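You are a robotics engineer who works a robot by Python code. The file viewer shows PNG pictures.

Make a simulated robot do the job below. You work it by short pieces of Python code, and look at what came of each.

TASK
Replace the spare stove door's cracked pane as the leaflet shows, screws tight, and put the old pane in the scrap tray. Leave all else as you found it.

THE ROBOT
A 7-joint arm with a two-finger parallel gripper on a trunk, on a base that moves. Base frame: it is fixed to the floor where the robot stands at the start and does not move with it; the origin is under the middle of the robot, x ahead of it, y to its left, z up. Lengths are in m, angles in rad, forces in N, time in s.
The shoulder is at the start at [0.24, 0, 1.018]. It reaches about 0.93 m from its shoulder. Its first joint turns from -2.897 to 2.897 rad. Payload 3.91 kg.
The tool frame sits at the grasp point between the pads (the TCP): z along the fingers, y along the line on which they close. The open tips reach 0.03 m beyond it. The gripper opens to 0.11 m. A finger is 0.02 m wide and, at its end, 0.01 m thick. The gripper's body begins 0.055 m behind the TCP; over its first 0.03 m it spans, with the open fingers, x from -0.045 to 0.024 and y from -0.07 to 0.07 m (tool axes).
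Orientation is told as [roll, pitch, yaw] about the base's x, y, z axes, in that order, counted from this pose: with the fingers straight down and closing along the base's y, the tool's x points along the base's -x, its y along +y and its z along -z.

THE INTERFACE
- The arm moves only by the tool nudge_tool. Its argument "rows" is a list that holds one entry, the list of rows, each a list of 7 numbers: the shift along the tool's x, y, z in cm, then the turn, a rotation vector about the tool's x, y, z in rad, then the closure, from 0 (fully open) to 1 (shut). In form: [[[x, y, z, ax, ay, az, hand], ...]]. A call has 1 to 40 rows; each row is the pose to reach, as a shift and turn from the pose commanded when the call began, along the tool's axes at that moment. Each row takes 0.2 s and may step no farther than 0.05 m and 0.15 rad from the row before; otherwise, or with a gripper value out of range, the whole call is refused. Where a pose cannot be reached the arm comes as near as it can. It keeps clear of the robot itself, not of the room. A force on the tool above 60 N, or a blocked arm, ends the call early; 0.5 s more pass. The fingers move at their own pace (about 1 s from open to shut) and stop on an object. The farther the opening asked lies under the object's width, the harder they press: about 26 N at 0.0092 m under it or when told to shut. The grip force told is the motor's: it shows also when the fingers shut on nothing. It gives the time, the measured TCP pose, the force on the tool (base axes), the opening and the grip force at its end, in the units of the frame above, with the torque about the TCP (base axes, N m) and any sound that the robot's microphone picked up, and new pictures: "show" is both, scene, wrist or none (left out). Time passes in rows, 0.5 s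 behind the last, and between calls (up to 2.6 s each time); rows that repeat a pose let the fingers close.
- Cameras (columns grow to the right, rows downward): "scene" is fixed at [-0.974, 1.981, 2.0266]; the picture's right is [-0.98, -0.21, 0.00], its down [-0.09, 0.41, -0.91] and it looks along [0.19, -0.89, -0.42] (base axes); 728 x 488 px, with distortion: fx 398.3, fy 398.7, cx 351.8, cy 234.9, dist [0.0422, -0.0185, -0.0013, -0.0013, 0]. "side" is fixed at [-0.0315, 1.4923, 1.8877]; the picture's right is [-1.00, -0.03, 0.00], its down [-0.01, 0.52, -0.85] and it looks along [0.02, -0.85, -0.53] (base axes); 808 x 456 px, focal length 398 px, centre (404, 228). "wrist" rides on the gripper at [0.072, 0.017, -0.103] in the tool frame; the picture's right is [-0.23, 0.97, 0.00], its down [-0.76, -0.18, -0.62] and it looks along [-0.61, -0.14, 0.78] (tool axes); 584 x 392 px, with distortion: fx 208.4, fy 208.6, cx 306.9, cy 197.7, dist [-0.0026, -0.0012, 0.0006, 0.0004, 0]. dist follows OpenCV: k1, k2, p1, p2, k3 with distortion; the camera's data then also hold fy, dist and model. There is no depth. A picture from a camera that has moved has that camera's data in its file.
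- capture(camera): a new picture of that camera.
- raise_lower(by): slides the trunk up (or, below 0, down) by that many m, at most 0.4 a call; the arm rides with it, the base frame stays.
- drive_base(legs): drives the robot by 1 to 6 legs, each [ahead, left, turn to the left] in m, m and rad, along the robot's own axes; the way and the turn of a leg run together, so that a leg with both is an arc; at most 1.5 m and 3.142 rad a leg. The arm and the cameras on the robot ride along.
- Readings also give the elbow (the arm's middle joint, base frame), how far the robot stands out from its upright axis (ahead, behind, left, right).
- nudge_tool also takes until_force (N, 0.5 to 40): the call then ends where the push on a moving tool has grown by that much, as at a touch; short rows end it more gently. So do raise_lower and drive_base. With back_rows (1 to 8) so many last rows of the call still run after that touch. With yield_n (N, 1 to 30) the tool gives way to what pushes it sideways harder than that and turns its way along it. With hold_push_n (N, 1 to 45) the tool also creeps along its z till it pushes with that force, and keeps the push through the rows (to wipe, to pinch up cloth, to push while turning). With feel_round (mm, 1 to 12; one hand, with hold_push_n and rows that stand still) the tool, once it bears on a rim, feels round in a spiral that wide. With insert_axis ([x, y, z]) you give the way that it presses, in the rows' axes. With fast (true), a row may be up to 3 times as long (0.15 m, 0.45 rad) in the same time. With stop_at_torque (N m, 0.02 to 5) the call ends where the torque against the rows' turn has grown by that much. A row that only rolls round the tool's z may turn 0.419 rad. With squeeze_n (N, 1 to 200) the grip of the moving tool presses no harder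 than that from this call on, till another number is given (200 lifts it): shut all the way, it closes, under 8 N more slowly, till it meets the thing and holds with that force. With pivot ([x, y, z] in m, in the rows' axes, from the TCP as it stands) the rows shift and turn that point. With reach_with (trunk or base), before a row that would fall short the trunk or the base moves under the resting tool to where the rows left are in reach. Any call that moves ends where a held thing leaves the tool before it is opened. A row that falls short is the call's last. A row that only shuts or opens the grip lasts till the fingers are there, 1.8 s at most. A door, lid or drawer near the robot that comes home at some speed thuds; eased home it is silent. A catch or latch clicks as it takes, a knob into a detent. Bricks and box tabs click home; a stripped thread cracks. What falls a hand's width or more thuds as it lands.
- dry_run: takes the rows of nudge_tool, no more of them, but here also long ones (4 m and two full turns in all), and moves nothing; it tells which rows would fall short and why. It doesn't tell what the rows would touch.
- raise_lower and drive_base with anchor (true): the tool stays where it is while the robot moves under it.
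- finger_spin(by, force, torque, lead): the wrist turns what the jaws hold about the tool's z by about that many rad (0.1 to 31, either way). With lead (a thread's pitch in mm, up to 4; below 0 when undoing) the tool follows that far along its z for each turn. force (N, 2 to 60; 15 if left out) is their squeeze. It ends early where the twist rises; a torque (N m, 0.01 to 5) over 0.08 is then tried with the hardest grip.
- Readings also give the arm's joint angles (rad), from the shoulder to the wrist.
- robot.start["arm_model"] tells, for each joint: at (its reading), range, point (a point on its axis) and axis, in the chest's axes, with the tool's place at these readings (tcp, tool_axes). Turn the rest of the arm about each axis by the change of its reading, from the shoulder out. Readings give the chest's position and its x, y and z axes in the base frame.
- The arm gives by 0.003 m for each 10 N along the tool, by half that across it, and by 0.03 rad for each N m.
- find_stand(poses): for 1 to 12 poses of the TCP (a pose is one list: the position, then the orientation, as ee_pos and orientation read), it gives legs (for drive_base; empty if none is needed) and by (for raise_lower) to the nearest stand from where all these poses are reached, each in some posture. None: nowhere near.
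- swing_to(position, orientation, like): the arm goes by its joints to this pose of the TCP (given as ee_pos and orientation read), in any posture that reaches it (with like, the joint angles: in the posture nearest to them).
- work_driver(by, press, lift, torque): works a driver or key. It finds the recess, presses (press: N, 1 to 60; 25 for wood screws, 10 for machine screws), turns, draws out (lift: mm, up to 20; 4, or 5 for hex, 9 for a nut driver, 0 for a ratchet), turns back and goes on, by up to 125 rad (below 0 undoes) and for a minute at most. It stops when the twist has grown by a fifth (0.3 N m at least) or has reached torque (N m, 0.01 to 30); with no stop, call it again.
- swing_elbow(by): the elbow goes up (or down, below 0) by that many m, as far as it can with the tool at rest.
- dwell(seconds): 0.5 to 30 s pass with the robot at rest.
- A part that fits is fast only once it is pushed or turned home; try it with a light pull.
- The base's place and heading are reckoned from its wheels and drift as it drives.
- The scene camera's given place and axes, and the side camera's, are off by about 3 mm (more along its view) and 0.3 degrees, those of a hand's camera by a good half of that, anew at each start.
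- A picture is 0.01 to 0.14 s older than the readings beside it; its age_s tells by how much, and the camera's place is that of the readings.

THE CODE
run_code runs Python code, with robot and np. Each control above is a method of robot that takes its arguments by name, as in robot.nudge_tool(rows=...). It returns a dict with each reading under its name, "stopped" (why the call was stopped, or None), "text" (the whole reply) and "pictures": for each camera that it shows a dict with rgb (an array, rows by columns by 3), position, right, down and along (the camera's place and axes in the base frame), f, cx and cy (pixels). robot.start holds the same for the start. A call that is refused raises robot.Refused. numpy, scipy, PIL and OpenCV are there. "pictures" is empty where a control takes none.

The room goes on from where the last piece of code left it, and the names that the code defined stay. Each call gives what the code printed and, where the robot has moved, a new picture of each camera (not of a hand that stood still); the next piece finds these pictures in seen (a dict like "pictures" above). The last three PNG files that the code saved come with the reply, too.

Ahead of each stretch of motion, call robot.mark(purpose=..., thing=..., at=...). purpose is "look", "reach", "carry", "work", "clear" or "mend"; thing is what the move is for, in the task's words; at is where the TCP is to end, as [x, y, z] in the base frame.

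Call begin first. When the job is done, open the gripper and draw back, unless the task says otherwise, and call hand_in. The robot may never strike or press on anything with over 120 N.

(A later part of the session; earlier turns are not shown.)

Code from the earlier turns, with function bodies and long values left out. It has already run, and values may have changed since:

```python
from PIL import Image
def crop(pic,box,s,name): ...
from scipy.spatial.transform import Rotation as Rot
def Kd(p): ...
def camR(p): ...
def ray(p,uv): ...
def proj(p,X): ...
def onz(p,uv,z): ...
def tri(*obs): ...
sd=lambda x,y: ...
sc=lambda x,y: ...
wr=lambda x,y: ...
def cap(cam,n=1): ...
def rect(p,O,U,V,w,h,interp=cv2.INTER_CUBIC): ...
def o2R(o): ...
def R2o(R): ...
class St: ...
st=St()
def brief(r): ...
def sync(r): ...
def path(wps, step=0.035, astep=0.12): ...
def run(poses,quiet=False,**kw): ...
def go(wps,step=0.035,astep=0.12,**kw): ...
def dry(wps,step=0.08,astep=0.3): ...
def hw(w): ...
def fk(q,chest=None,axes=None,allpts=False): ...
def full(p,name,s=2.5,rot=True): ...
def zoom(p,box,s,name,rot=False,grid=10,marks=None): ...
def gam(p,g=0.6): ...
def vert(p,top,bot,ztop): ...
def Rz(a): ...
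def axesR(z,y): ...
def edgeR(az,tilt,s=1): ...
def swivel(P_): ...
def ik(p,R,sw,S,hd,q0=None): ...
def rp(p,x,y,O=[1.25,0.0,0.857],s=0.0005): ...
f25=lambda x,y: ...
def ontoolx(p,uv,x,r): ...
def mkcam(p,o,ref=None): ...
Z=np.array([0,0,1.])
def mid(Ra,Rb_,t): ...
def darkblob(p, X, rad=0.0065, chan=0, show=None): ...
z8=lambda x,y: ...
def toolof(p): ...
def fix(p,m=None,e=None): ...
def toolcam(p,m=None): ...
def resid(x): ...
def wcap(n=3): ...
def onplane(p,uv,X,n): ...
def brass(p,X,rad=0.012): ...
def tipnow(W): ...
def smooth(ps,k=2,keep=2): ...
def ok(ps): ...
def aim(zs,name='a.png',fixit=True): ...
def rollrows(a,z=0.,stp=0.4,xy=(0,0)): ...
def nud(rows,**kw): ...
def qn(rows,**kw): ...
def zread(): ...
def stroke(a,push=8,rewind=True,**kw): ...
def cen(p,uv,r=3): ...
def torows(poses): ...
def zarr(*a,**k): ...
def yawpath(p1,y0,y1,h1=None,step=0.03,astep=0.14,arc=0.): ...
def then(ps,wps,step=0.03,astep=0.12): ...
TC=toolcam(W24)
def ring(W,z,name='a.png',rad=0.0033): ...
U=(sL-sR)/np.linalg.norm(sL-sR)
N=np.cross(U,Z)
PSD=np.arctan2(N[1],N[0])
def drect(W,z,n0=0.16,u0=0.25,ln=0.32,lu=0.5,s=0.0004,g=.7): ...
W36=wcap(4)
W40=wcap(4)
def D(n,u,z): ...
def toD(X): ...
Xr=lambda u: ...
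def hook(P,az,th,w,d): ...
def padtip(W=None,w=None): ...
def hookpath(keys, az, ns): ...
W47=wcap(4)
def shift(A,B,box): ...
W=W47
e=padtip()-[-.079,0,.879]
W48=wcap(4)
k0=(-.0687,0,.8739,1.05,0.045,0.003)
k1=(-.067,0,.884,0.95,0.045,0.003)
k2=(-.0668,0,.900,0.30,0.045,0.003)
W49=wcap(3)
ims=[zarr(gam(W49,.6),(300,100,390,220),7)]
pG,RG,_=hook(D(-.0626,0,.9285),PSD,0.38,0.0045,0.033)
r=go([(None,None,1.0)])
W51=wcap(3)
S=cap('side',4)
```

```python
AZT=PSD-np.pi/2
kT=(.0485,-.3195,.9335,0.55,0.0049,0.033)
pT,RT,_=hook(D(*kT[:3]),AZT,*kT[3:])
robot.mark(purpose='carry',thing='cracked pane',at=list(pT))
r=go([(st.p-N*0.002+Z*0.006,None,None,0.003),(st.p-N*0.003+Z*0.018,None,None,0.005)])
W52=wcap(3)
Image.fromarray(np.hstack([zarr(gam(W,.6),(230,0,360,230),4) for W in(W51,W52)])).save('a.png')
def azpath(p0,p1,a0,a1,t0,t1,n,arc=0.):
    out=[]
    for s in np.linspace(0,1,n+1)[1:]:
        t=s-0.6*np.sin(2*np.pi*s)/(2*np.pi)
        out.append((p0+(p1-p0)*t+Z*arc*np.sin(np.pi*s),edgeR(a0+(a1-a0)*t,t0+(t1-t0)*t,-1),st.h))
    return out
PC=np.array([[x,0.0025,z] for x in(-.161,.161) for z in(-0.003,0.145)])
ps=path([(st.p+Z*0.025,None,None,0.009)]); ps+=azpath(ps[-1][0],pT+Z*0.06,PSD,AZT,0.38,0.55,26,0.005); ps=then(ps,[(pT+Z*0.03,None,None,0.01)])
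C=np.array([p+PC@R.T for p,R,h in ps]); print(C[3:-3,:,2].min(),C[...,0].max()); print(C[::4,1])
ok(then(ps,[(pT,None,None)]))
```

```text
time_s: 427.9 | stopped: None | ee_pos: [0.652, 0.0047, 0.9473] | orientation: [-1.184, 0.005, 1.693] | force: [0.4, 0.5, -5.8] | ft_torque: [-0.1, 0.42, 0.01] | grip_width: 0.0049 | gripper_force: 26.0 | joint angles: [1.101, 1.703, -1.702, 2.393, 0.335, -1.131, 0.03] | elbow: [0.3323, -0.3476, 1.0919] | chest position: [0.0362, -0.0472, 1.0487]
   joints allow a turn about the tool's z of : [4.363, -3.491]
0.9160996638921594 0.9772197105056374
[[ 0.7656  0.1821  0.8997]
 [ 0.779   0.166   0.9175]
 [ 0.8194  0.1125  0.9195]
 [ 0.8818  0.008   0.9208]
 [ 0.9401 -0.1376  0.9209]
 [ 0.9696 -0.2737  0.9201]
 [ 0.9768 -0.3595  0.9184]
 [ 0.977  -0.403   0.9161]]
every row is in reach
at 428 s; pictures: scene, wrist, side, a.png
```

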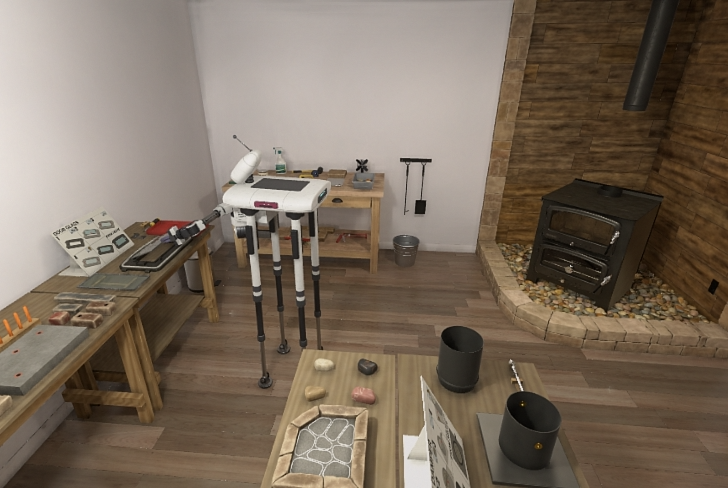

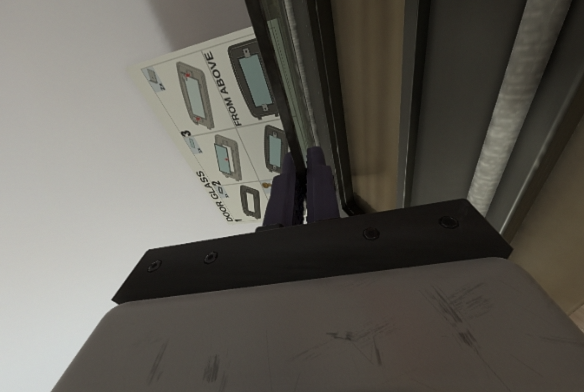

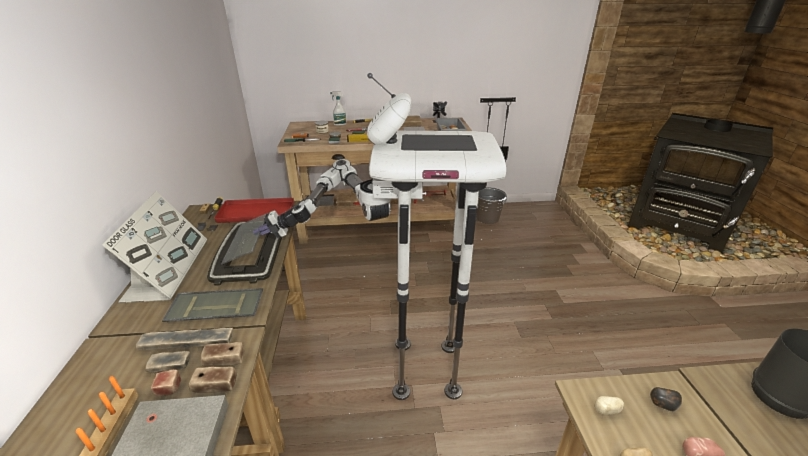

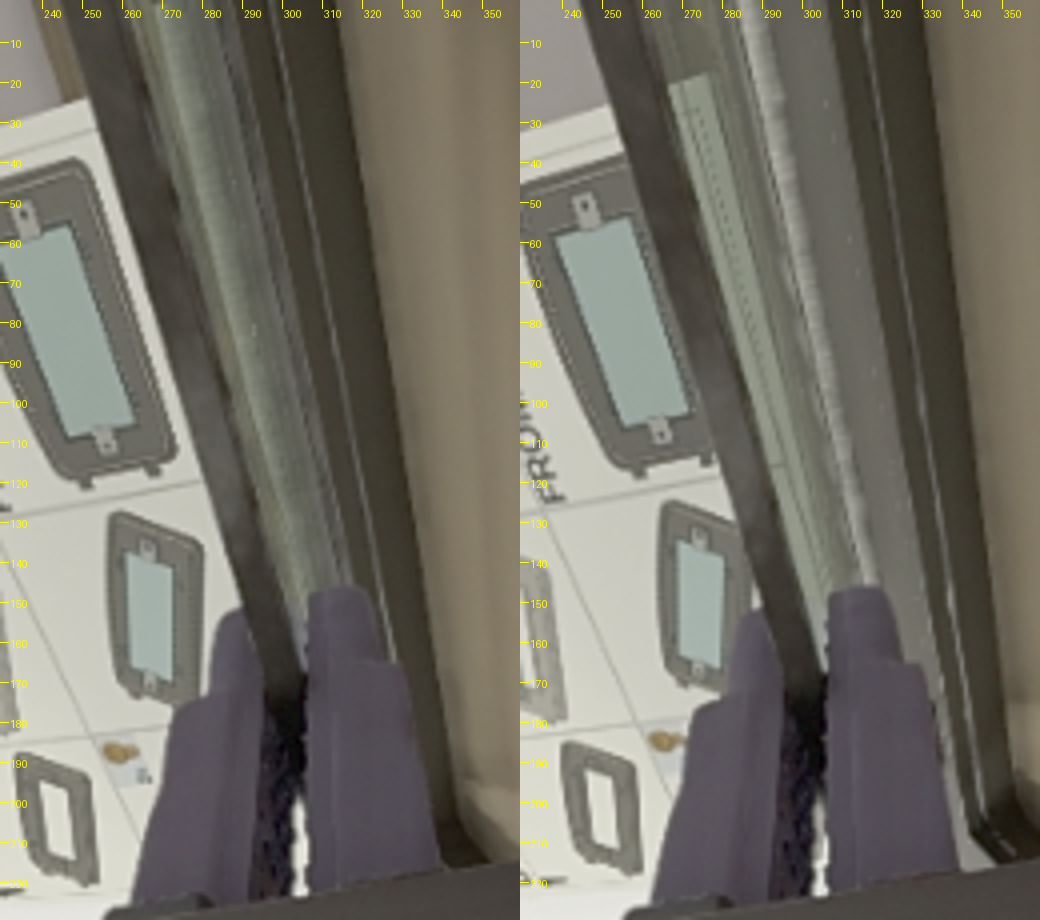

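```python
print(onplane(TC,(300,169),[0.0095,0,0],[1,0,0]))
kT=(.048,-.318,.9335,0.55,0.0049,0.029)
pT,RT,_=hook(D(*kT[:3]),AZT,*kT[3:])
ps=path([(st.p+Z*0.025,None,None,0.009)]); ps+=azpath(ps[-1][0],pT+Z*0.06,PSD,AZT,0.38,0.55,28,0.005); ps=then(ps,[(pT+Z*0.03,None,None,0.01)])
r=run(ps)
W53=wcap(3); S=cap('side',4)
PC=np.array([[x,0.0025,z] for x in(-.161,.161) for z in(0.001,0.149)])
cs=W53['t']+PC@W53['R'].T; print([toD(c) for c in cs])
TR=[D(n,u,0.877) for n in(-.137,0.0,0.1,.234) for u in(-.254,-.457)]
zoom(gam(S,.8),(200,160,310,240),11,'b.png',marks=proj(S,cs))
zoom(gam(W53,.7),(150,0,500,260),4,'a.png',grid=20,marks=proj(W53,TR+list(cs)))
```

```text
[0.0095 0.0002 0.0003]
time_s: 435.6 | stopped: None | ee_pos: [0.8007, -0.2975, 0.9665] | orientation: [-1.021, -0.002, 0.124] | force: [0.6, 0.6, -6.1] | ft_torque: [0.4, 0.1, 0.01] | grip_width: 0.0049 | gripper_force: 25.5 | joint angles: [0.681, 1.693, -1.691, 1.114, 0.744, -1.799, 0.211] | elbow: [0.4374, -0.2375, 1.0858] | chest position: [0.0363, -0.0474, 1.0483]
   joints allow a turn about the tool's z of : [3.491, -3.316]
[array([ 0.2087, -0.3176,  0.9636]), array([ 0.209 , -0.4438,  0.8862]), array([-0.1133, -0.3181,  0.9632]), array([-0.113 , -0.4442,  0.8858])]
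at 436 s; pictures: scene, wrist, side, b.png, a.png
```

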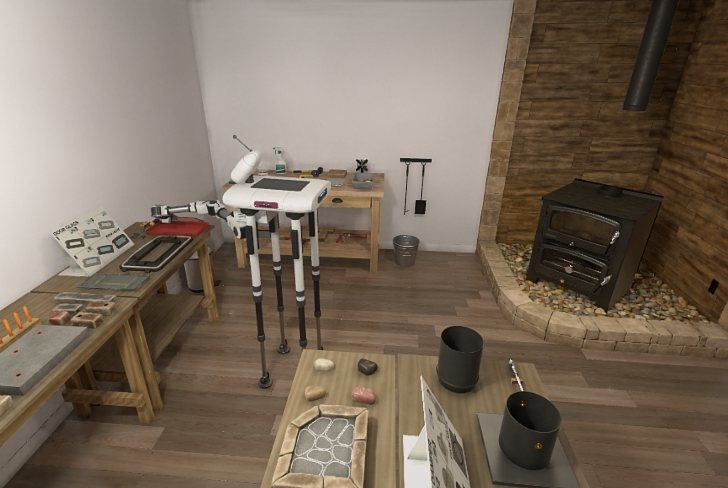

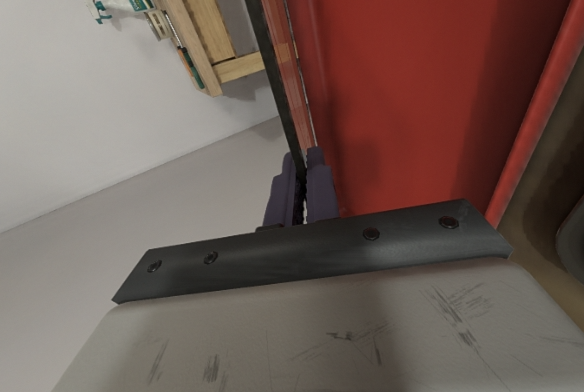

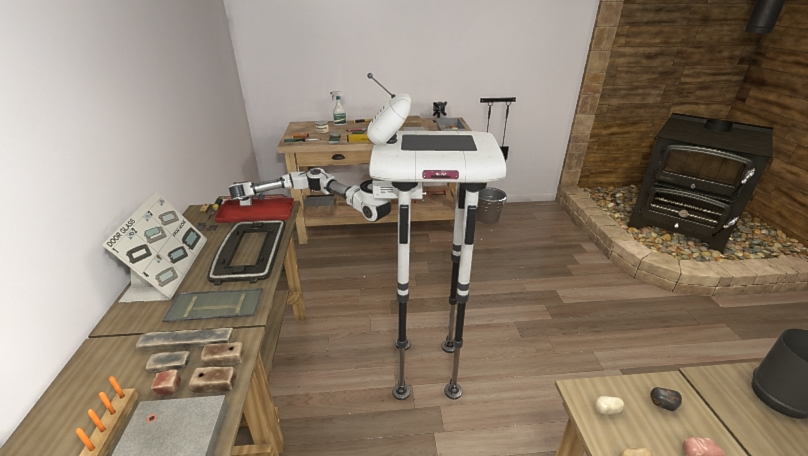

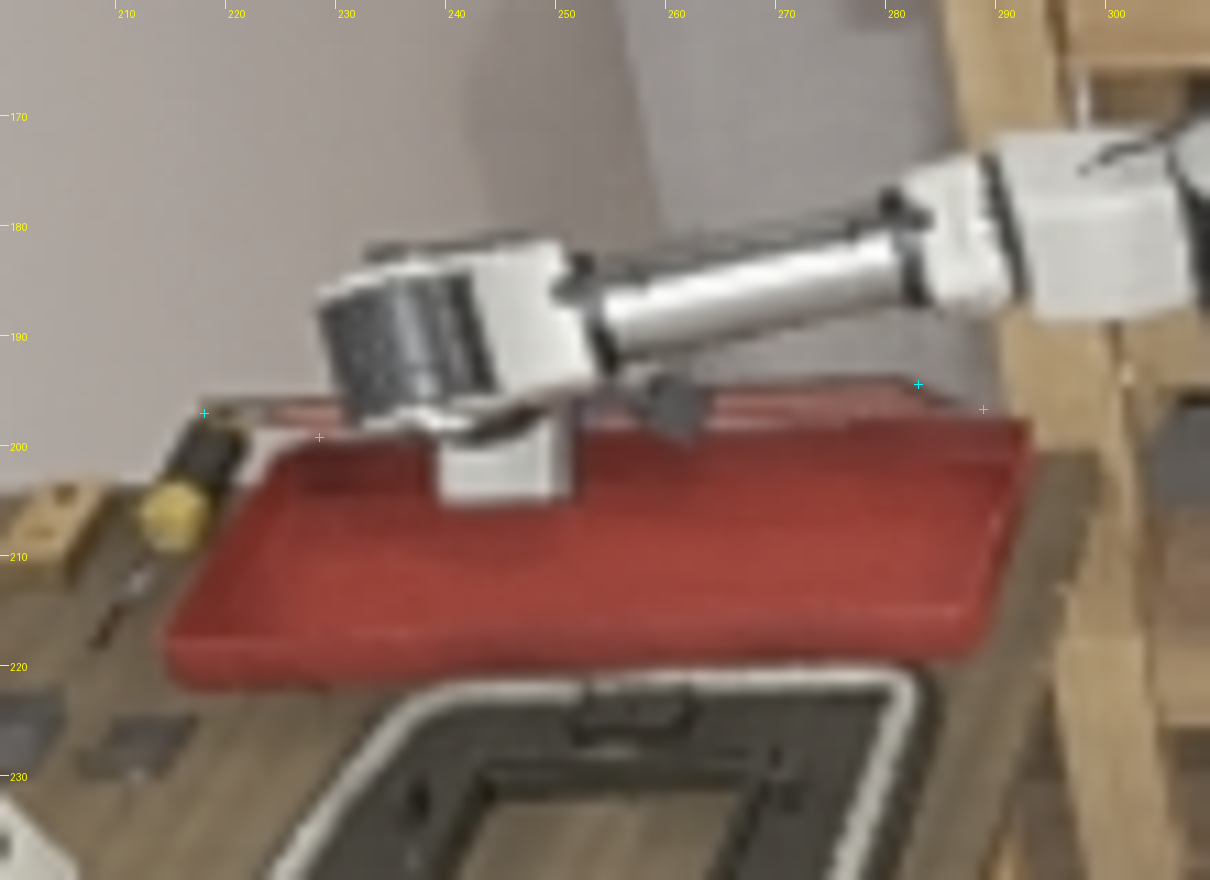

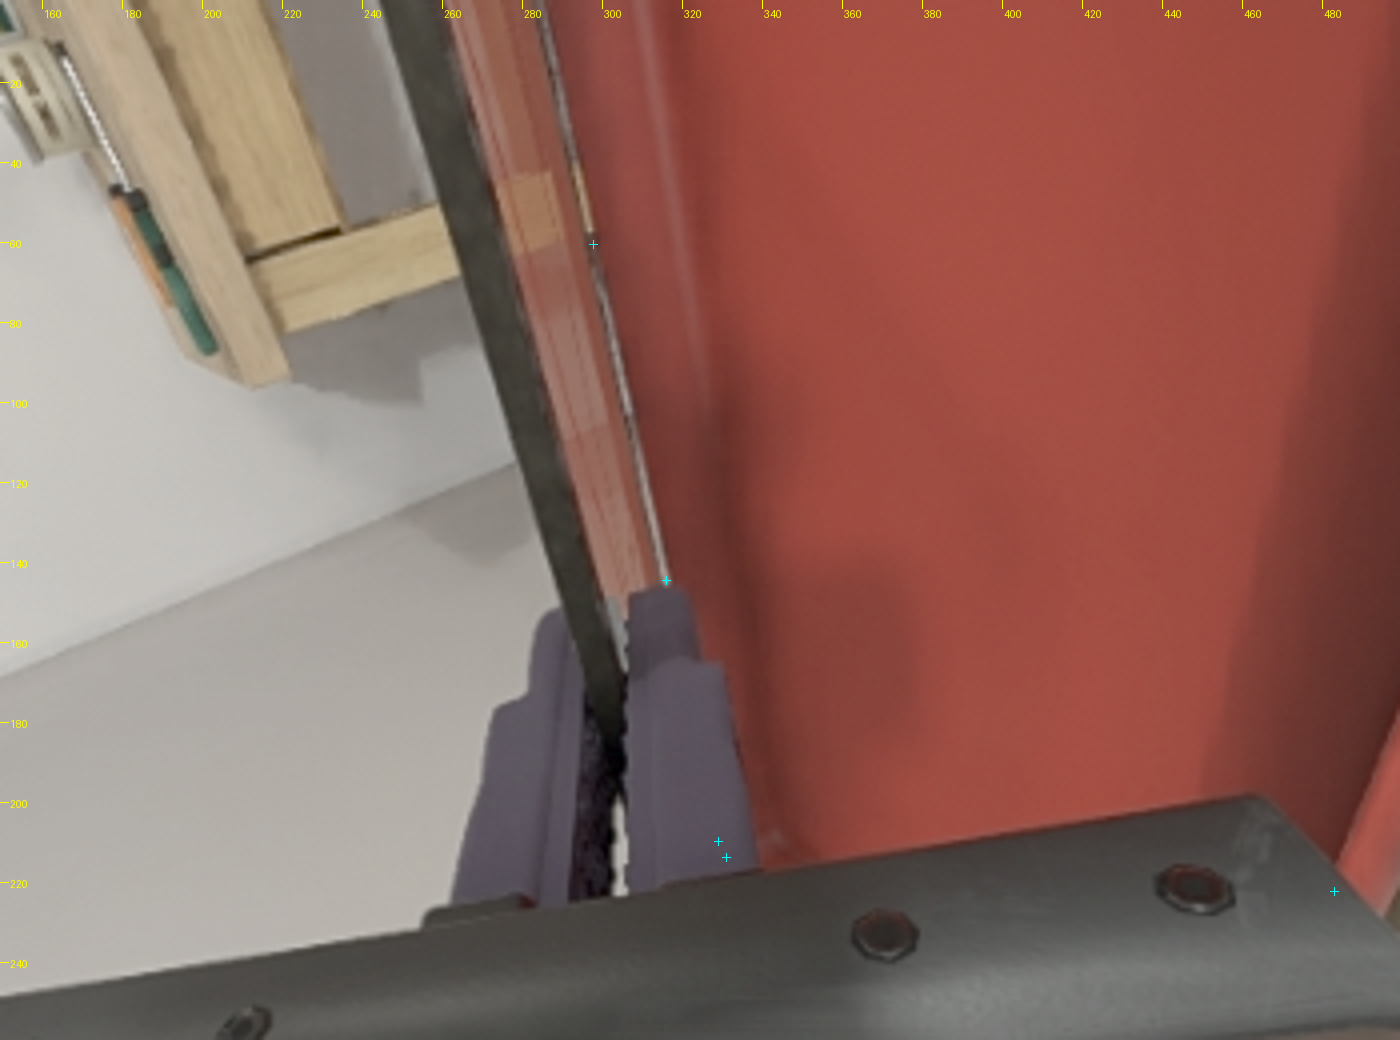

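```python
r=go([(pT+Z*0.008+U*0.001,None,None,0.005),(pT-Z*0.006+U*0.001,None,None,0.002)],until_force=2.2)
W54=wcap(3); cs=W54['t']+PC@W54['R'].T; print([toD(c) for c in cs])
```

```text
time_s: 438.6 | stopped: stopped in row 12: the force on the tool changed by as much as was asked; the commanded pose now lies on the row's line, as far along as the tool got | ee_pos: [0.8001, -0.2957, 0.9318] | orientation: [-1.025, 0.002, 0.125] | force: [0.4, -0.2, -4.2] | ft_torque: [0.15, 0.15, 0.06] | grip_width: 0.0049 | gripper_force: 26.0 | joint angles: [0.681, 1.641, -1.707, 1.124, 0.709, -1.789, 0.246] | elbow: [0.4387, -0.2413, 1.0675] | chest position: [0.0362, -0.0473, 1.0483]
   joints allow a turn about the tool's z of : [3.316, -3.316]
   stopped in row 12 : the force on the tool changed by as much as was asked; the commanded pose now lies on the row's line, as far along as the tool got
[array([ 0.2084, -0.3149,  0.929 ]), array([ 0.2083, -0.4414,  0.8521]), array([-0.1136, -0.3157,  0.9305]), array([-0.1136, -0.4422,  0.8536])]
at 439 s; pictures: scene, wrist, side
```

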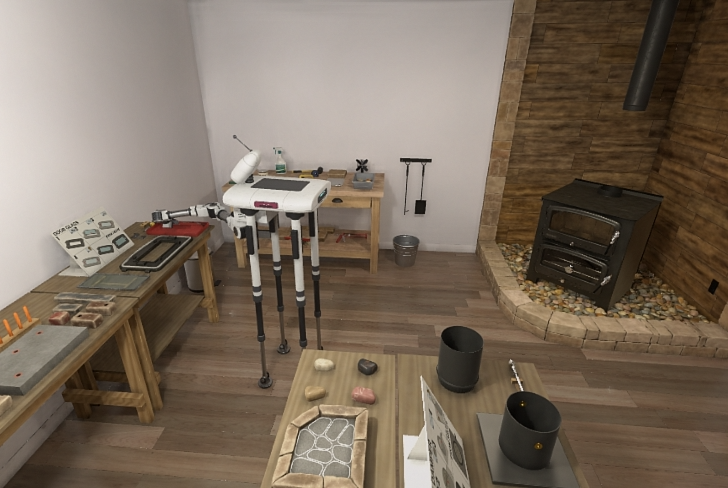

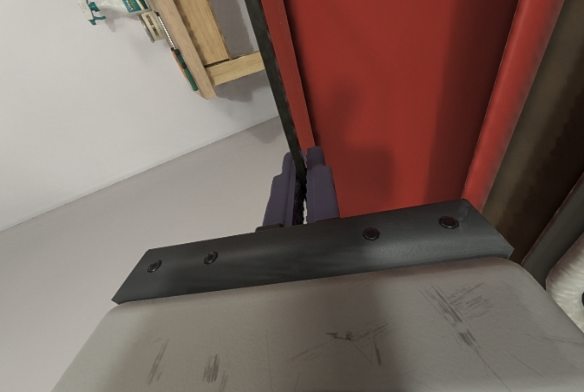

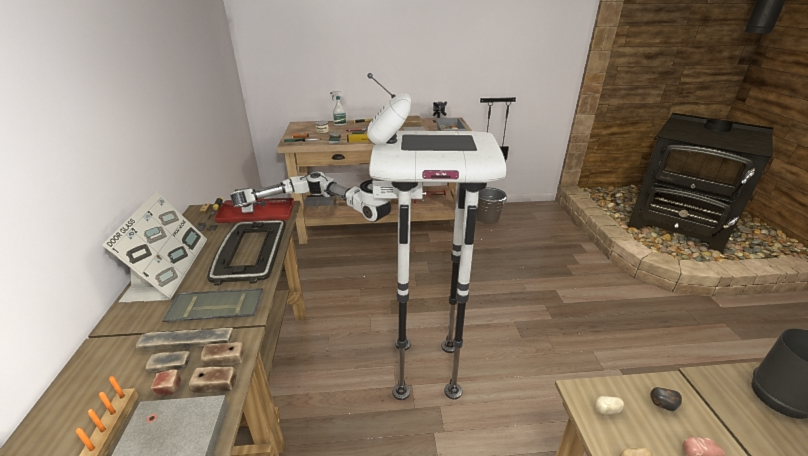

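```python
UF=-0.442
def arc(z): return UF+np.sqrt(0.148**2-(z-0.852)**2)
st.p,st.R,_=hook(D(.048,arc(.9295),.9295),AZT,0.55,0.0049,0.029); print(st.p-np.array(st.last['ee_pos']))
ks=[(.048,arc(.9295),.9295,0.55,0.006,0.029),(.048,arc(.908),.908,0.58,0.05,0.029),(.048,arc(.884),.884,0.74,0.05,0.018),(.048,arc(.8635),.8635,0.95,0.05,0.005)]
ps=hookpath(ks,AZT,[5,6,7])
if ok(ps):
    r=run(ps); print(padtip())
    W55=wcap(3); zoom(gam(W55,.6),(290,100,390,220),7,'a.png')
```

```text
[0.0008 0.0011 0.0003]
every row is in reach
time_s: 442.5 | stopped: None | ee_pos: [0.7984, -0.2784, 0.9004] | orientation: [-0.626, 0.002, 0.129] | force: [0.1, 0.8, -2.4] | ft_torque: [0.08, -0.03, -0.02] | grip_width: 0.0508 | gripper_force: 1.0 | joint angles: [0.707, 1.564, -1.503, 1.051, 0.913, -1.745, 0.148] | elbow: [0.4348, -0.2497, 1.0482] | chest position: [0.0361, -0.0472, 1.0484]
   joints allow a turn about the tool's z of : [3.491, -3.142]
[ 0.0476 -0.2972  0.8617]
at 443 s; pictures: scene, wrist, side, a.png
```

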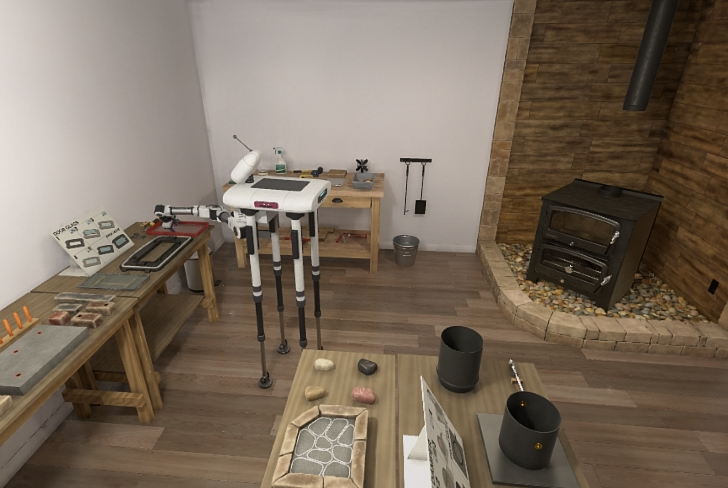

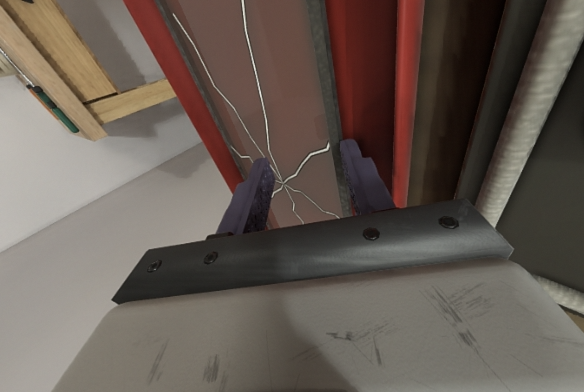

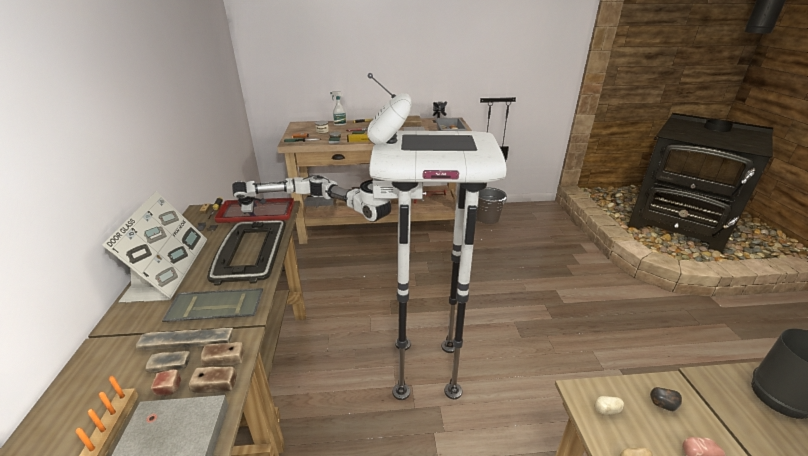

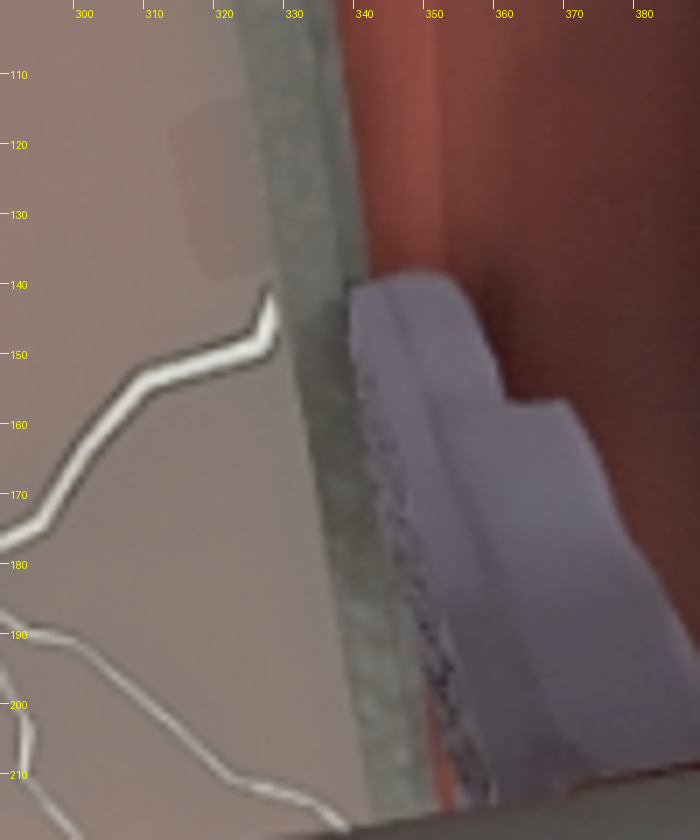

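```python
robot.mark(purpose='clear',thing='cracked pane',at=list(st.p+U*0.012+Z*0.05))
r=go([(st.p+U*0.005-Z*0.002,None,None,0.002),(st.p+U*0.010+Z*0.004,None,None,0.008),(st.p+U*0.012+Z*0.06,None,None,0.025)])
W56=wcap(3); S=cap('side',4)
zoom(gam(S,.8),(200,160,310,240),11,'b.png')
drect(W56,0.857,0.28,-0.22,0.46,0.26,0.0006).save('a.png')
AZN=PSD+np.pi/2
pN,RN,hN=hook(D(.037,.285,.90),AZN,0.52,0.11,0.)
ps=azpath(st.p,pN,AZT,AZN,0.95,0.52,38,0.025); ps=[(p,R,st.h+(hN-st.h)*min(1,(i+1)/12)) for i,(p,R,h) in enumerate(ps)]
ks=[(.037,.285,.90,0.52,0.11,0),(.037,.295,.8595,0.5,0.11,0),(.037,.302,.869,0.34,0.11,0.029),(.037,.311,.916,0.38,0.005,0.029)]
print(max(np.linalg.norm(Rot.from_matrix(a[1].T@b[1]).as_rotvec()) for a,b in zip(ps,ps[1:])))
ok(ps+hookpath(ks,AZN,[4,4,4]))
```

```text
time_s: 445.3 | stopped: None | ee_pos: [0.7965, -0.2685, 0.9587] | orientation: [-0.619, 0.001, 0.126] | force: [0.5, -0.5, 0.5] | ft_torque: [0.0, 0.01, -0.01] | grip_width: 0.0504 | gripper_force: 0.1 | joint angles: [0.688, 1.658, -1.478, 1.04, 0.981, -1.81, 0.124] | elbow: [0.4369, -0.247, 1.0793] | chest position: [0.0364, -0.0458, 1.0454]
   joints allow a turn about the tool's z of : [3.142, -3.142]
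0.13328129566018032
every row is in reach
at 445 s; pictures: scene, wrist, side, b.png, a.png
```

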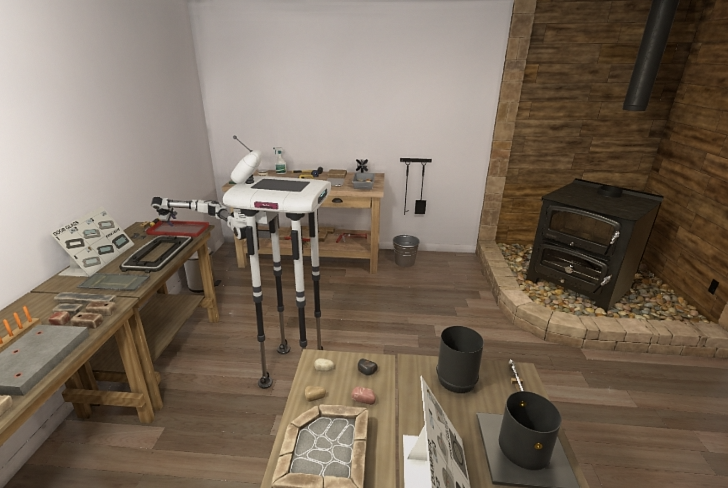

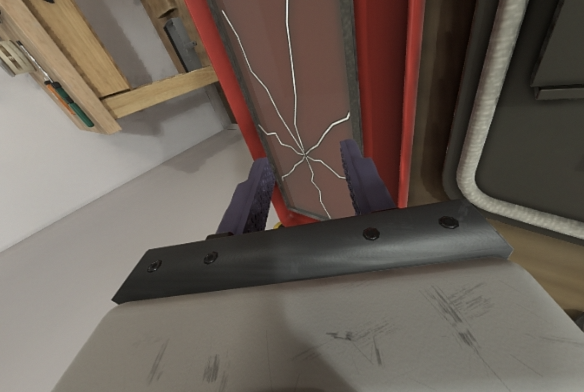

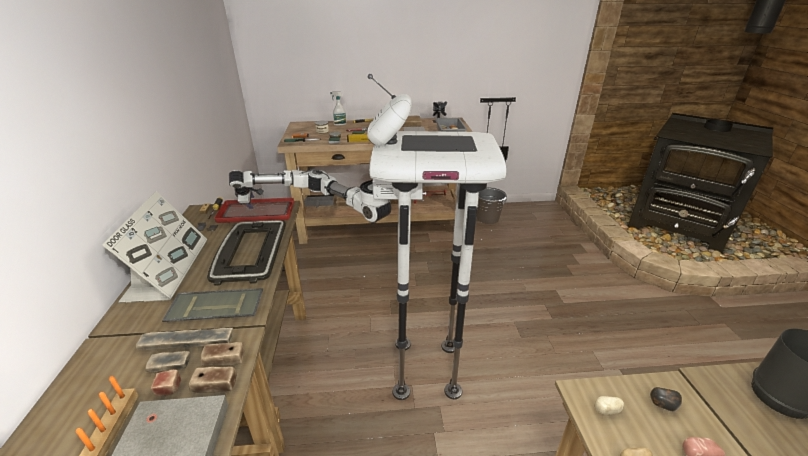

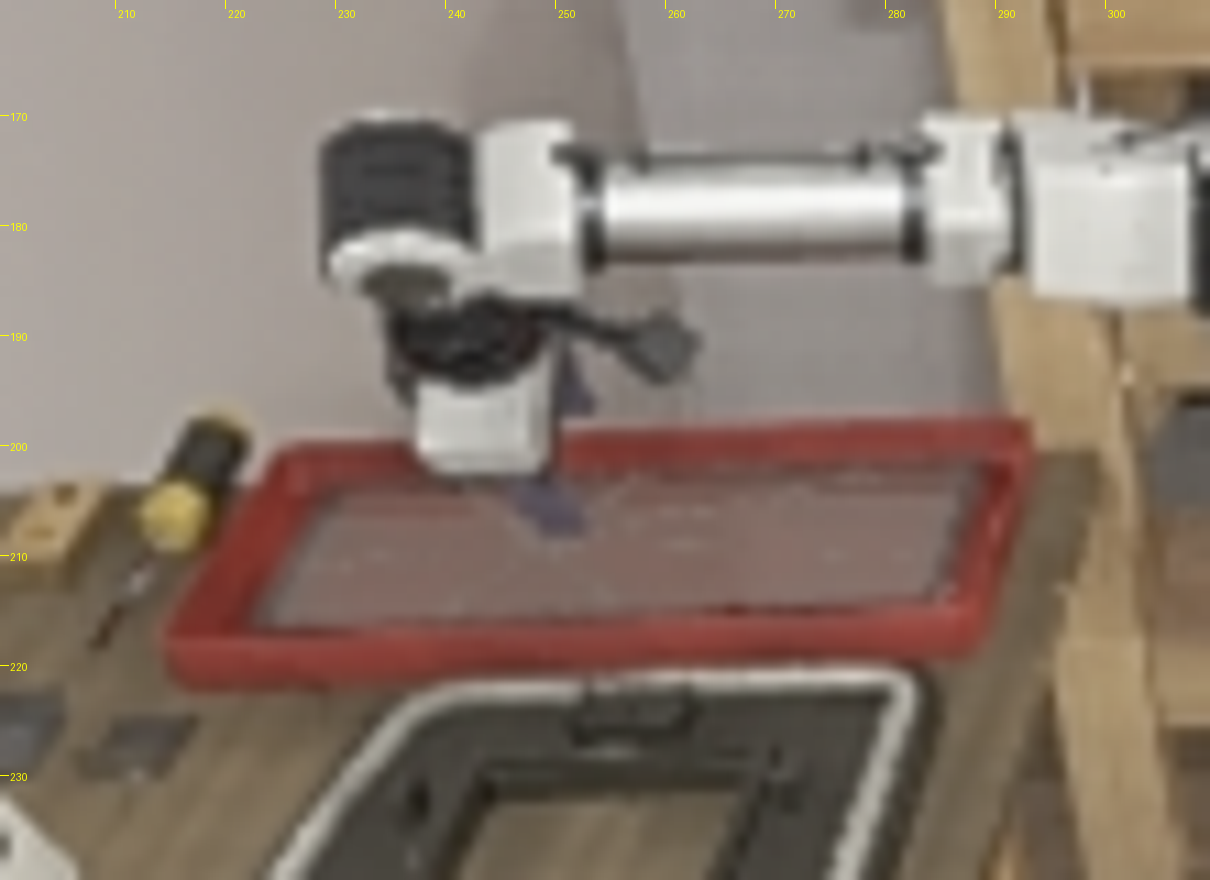

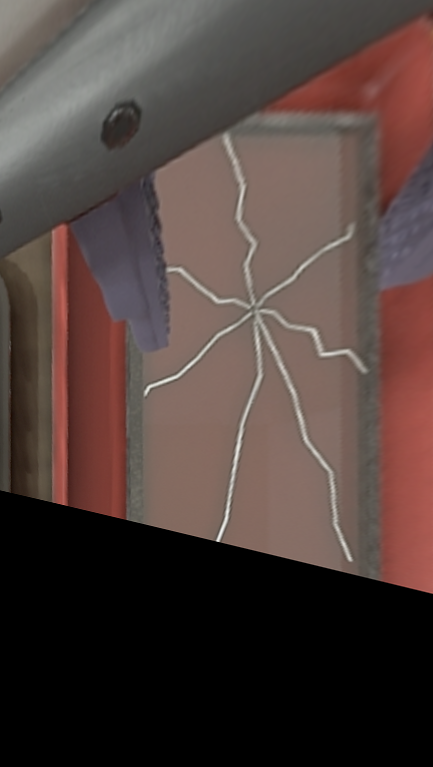

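```python
robot.mark(purpose='reach',thing='new pane',at=list(hook(D(*ks[2][:3]),AZN,*ks[2][3:])[0]))
r=run(ps)
W57=wcap(4); print(padtip(W57))
drect(W57,0.874,0.22,0.49,0.42,0.26,0.0005).save('a.png')
Image.fromarray(np.hstack([np.array(drect(W,0.8805,0.04,u0,0.08,0.07,0.0001,g=.55)) for W,u0 in((W40,0.21),(W36,-0.14))])).save('b.png')
```

```text
time_s: 453.3 | stopped: None | ee_pos: [0.7152, 0.2999, 0.9652] | orientation: [-1.051, -0.001, -3.018] | force: [0.0, -0.7, 0.4] | ft_torque: [0.02, 0.01, -0.01] | grip_width: 0.1097 | gripper_force: 0.1 | joint angles: [0.298, 1.33, -1.168, 1.248, 1.991, -1.148, -2.471] | elbow: [0.4819, -0.1163, 0.9749] | chest position: [0.0359, -0.046, 1.0473]
   joints allow a turn about the tool's z of : [5.76, -0.524]
[0.0369 0.2832 0.9026]
at 453 s; pictures: scene, wrist, side, a.png, b.png
```

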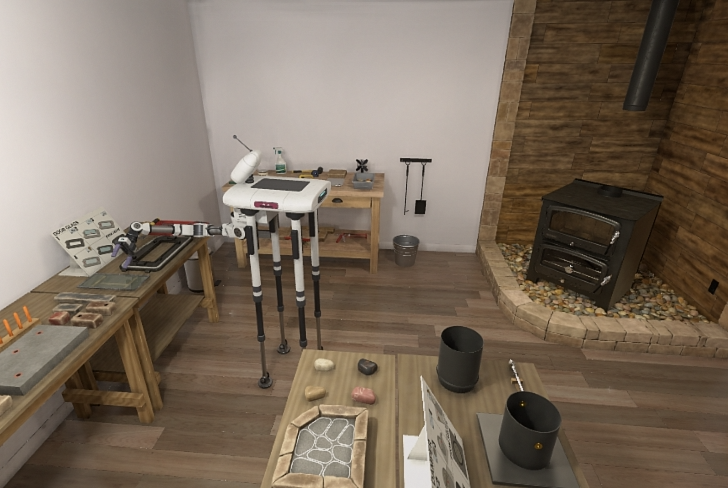

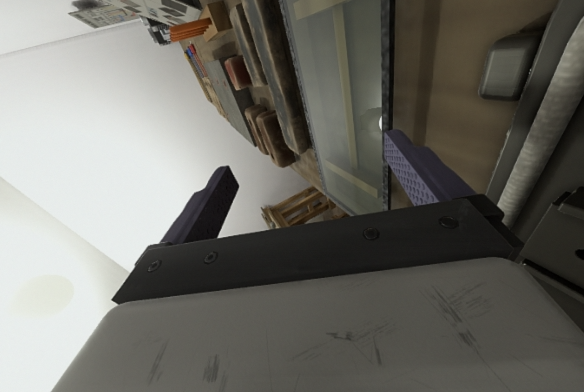

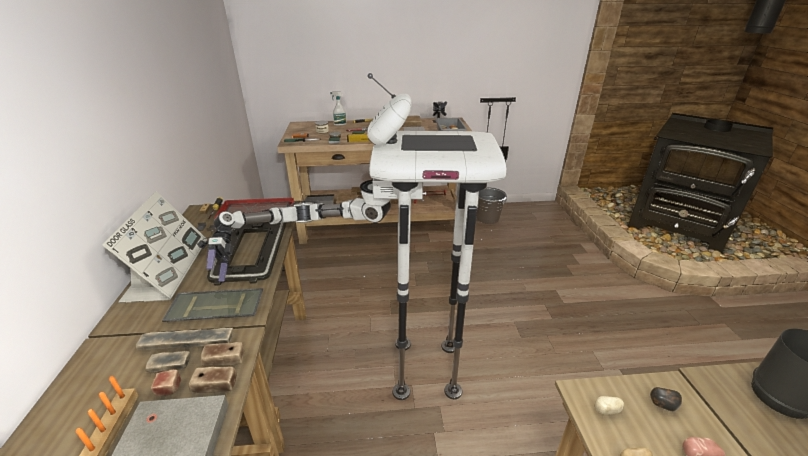

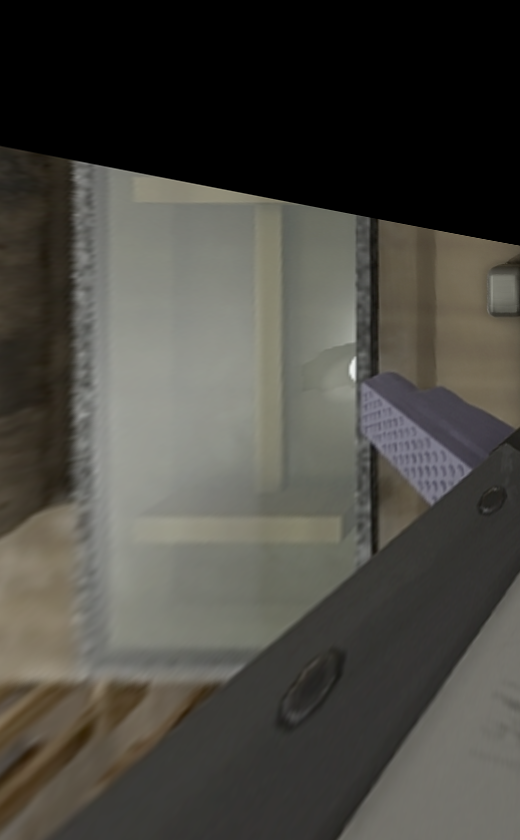

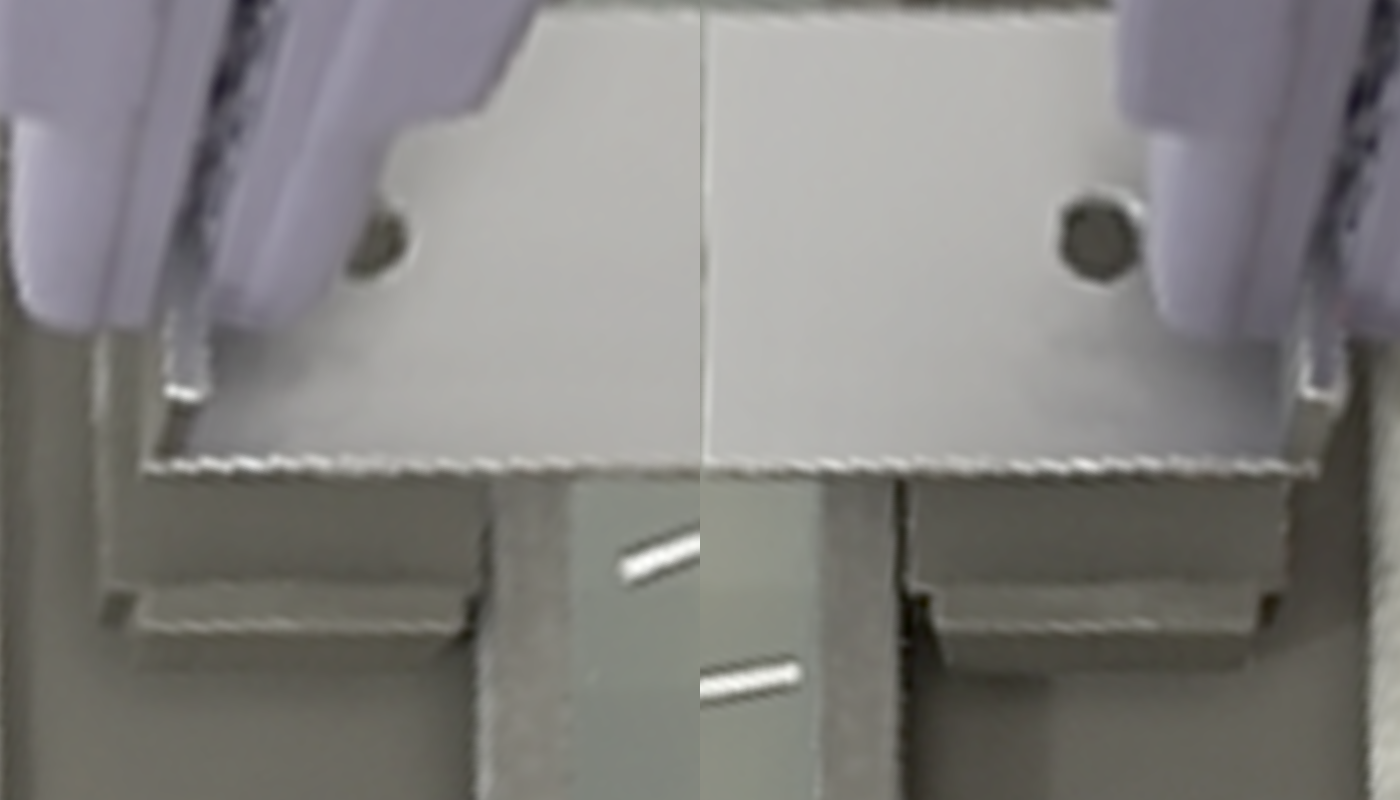

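```python
NN=0.038
k0=(.037,.285,.90,0.52,0.11,0); k1=(NN,.2965,.874,0.5,0.11,0); k2=(NN,.299,.8605,0.5,0.11,0)
r=run(hookpath([k0,k1,k2],AZN,[3,3]),until_force=4)
W58=wcap(3); print(padtip(W58)); print(fk(r['joint angles'],allpts=True)[2])
zoom(gam(W58,.6),(310,60,450,220),7,'a.png',marks=proj(W58,[D(n,.3035,z) for n in(0.06,0.08) for z in(0.875,0.87)]))
C=cap('scene',4); zoom(gam(C,.8),(90,190,270,300),7,'b.png')
```

```text
time_s: 455.4 | stopped: None | ee_pos: [0.7149, 0.3146, 0.9244] | orientation: [-1.068, -0.003, -3.019] | force: [0.0, -0.2, 0.4] | ft_torque: [0.02, 0.01, -0.01] | grip_width: 0.1097 | gripper_force: 0.1 | joint angles: [0.281, 1.265, -1.19, 1.232, 1.972, -1.103, -2.522] | elbow: [0.4794, -0.1099, 0.9529] | chest position: [0.0355, -0.0458, 1.0483]
   joints allow a turn about the tool's z of : [5.934, -0.524]
[0.0385 0.2985 0.8611]
[[ 0.1355 -0.0452  1.1483]
 [ 0.1355 -0.0452  1.0483]
 [ 0.2346 -0.0731  1.0158]
 [ 0.4786 -0.1078  0.9524]
 [ 0.5791 -0.0426  0.9653]
 [ 0.7368  0.1357  1.0226]
 [ 0.7293  0.1965  0.9888]]
at 455 s; pictures: scene, wrist, side, a.png, b.png
```

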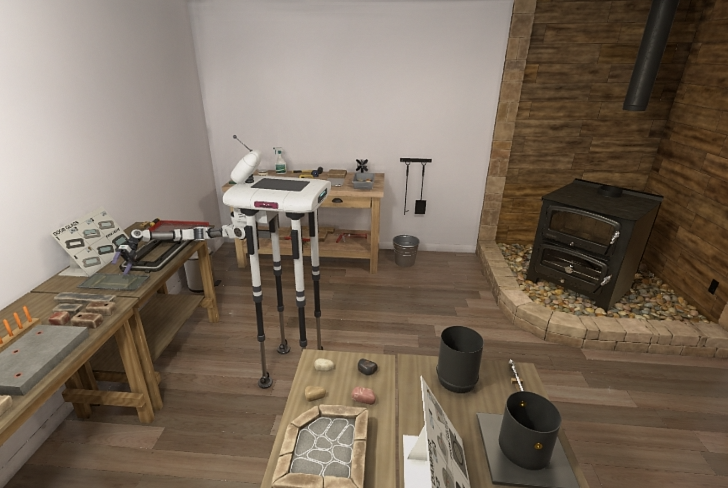

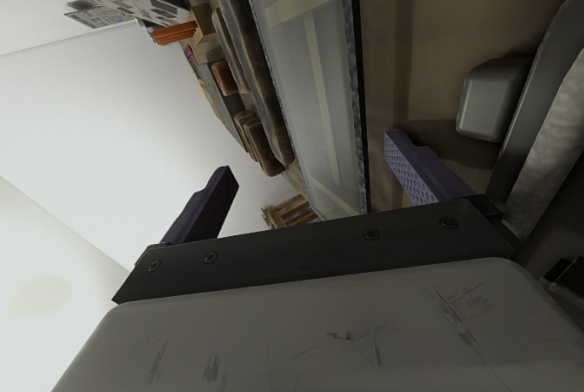

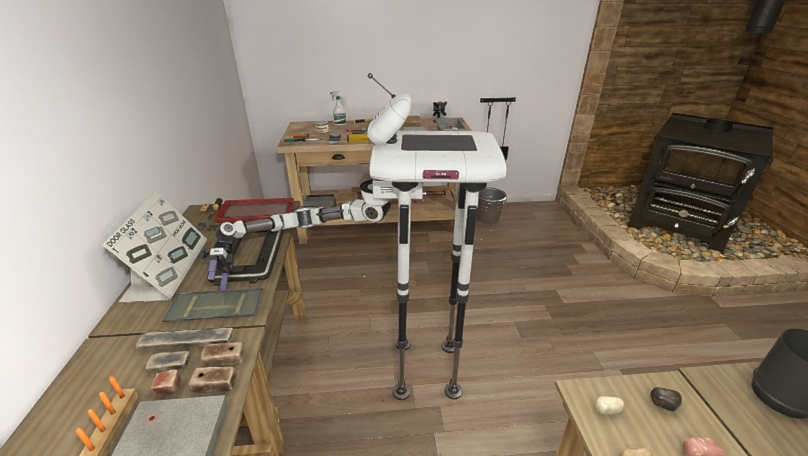

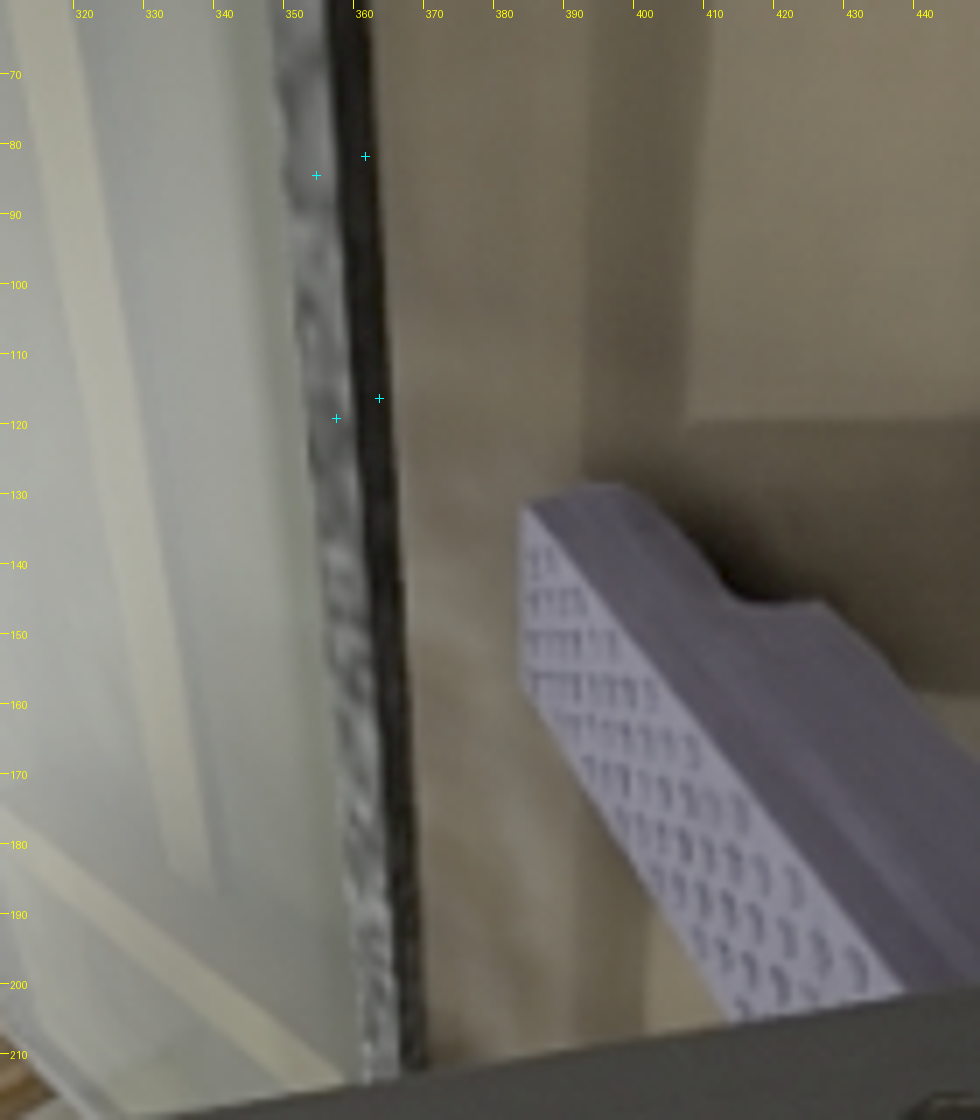

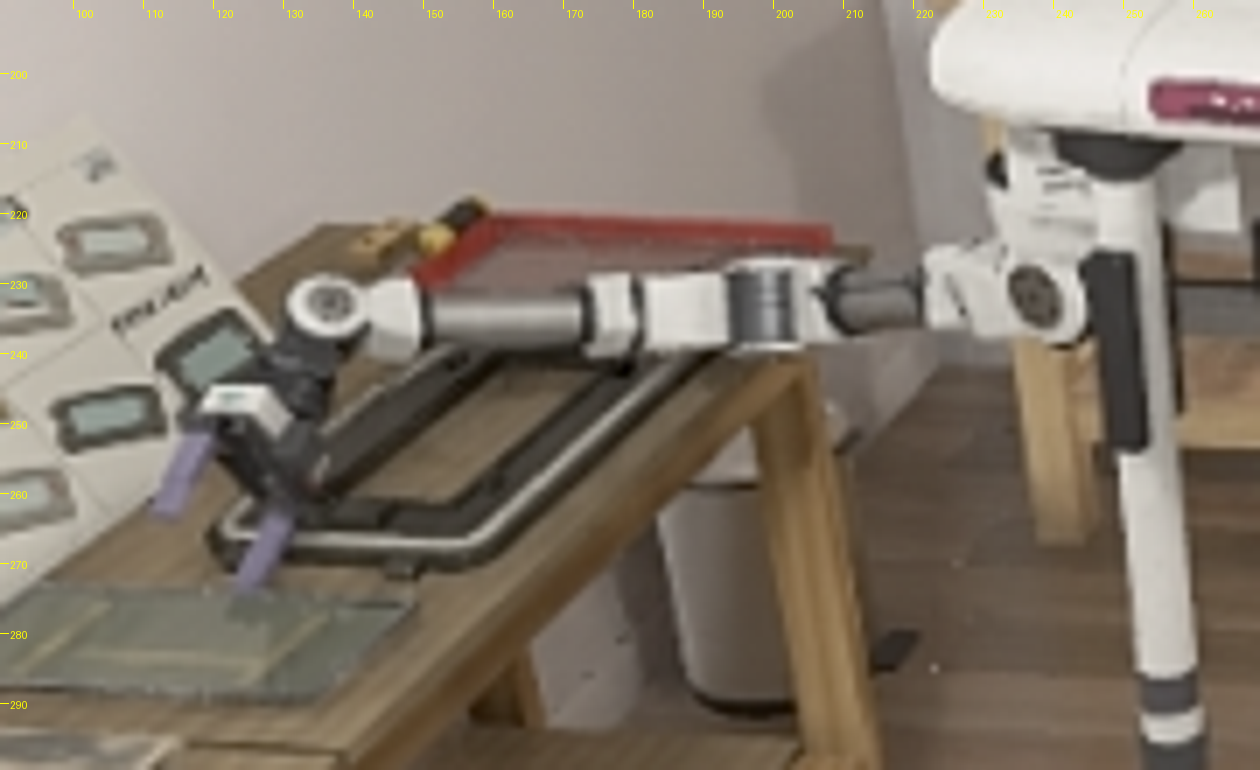

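```python
k3=(NN,.3275,.8598,0.34,0.11,0.0)
r=run(hookpath([k2,(NN,.314,.860,0.44,0.11,0),k3],AZN,[3,4]),until_force=5); print(padtip())
assert not r['stopped']
W59=wcap(3)
k3=(NN,.303,.8685,0.34,0.11,0.026); k4=(NN,.3055,.892,0.37,0.066,0.026); k5=(NN,.311,.914,0.42,0.02,0.026)
robot.mark(purpose='work',thing='new pane',at=list(hook(D(*k5[:3]),AZN,*k5[3:])[0]))
ps=hookpath([k3,k4,k5],AZN,[5,5])
r=run(ps); print(padtip())
S=cap('side',4); zoom(gam(S,.8),(150,240,280,330),9,'b.png')
```

```text
time_s: 457.2 | stopped: None | ee_pos: [0.7127, 0.3328, 0.921] | orientation: [-1.231, -0.002, -3.013] | force: [0.0, -0.1, -0.3] | ft_torque: [0.05, 0.0, -0.02] | grip_width: 0.1097 | gripper_force: 0.0 | joint angles: [0.253, 1.176, -1.133, 1.216, 2.037, -1.042, -2.62] | elbow: [0.4741, -0.0987, 0.9206] | chest position: [0.0355, -0.0458, 1.0483]
   joints allow a turn about the tool's z of : [5.934, -0.349]
[0.0377 0.3266 0.86  ]
time_s: 459.5 | stopped: None | ee_pos: [0.7123, 0.3266, 0.9247] | orientation: [-1.148, 0.001, -3.018] | force: [0.2, 1.2, -2.7] | ft_torque: [-0.04, 0.01, 0.0] | grip_width: 0.0207 | gripper_force: 1.3 | joint angles: [0.26, 1.223, -1.157, 1.222, 1.998, -1.068, -2.567] | elbow: [0.4759, -0.1002, 0.9398] | chest position: [0.0356, -0.0457, 1.0483]
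   joints allow a turn about the tool's z of : [5.934, -0.349]
[0.0379 0.3347 0.9033]
at 460 s; pictures: scene, wrist, side, b.png
```

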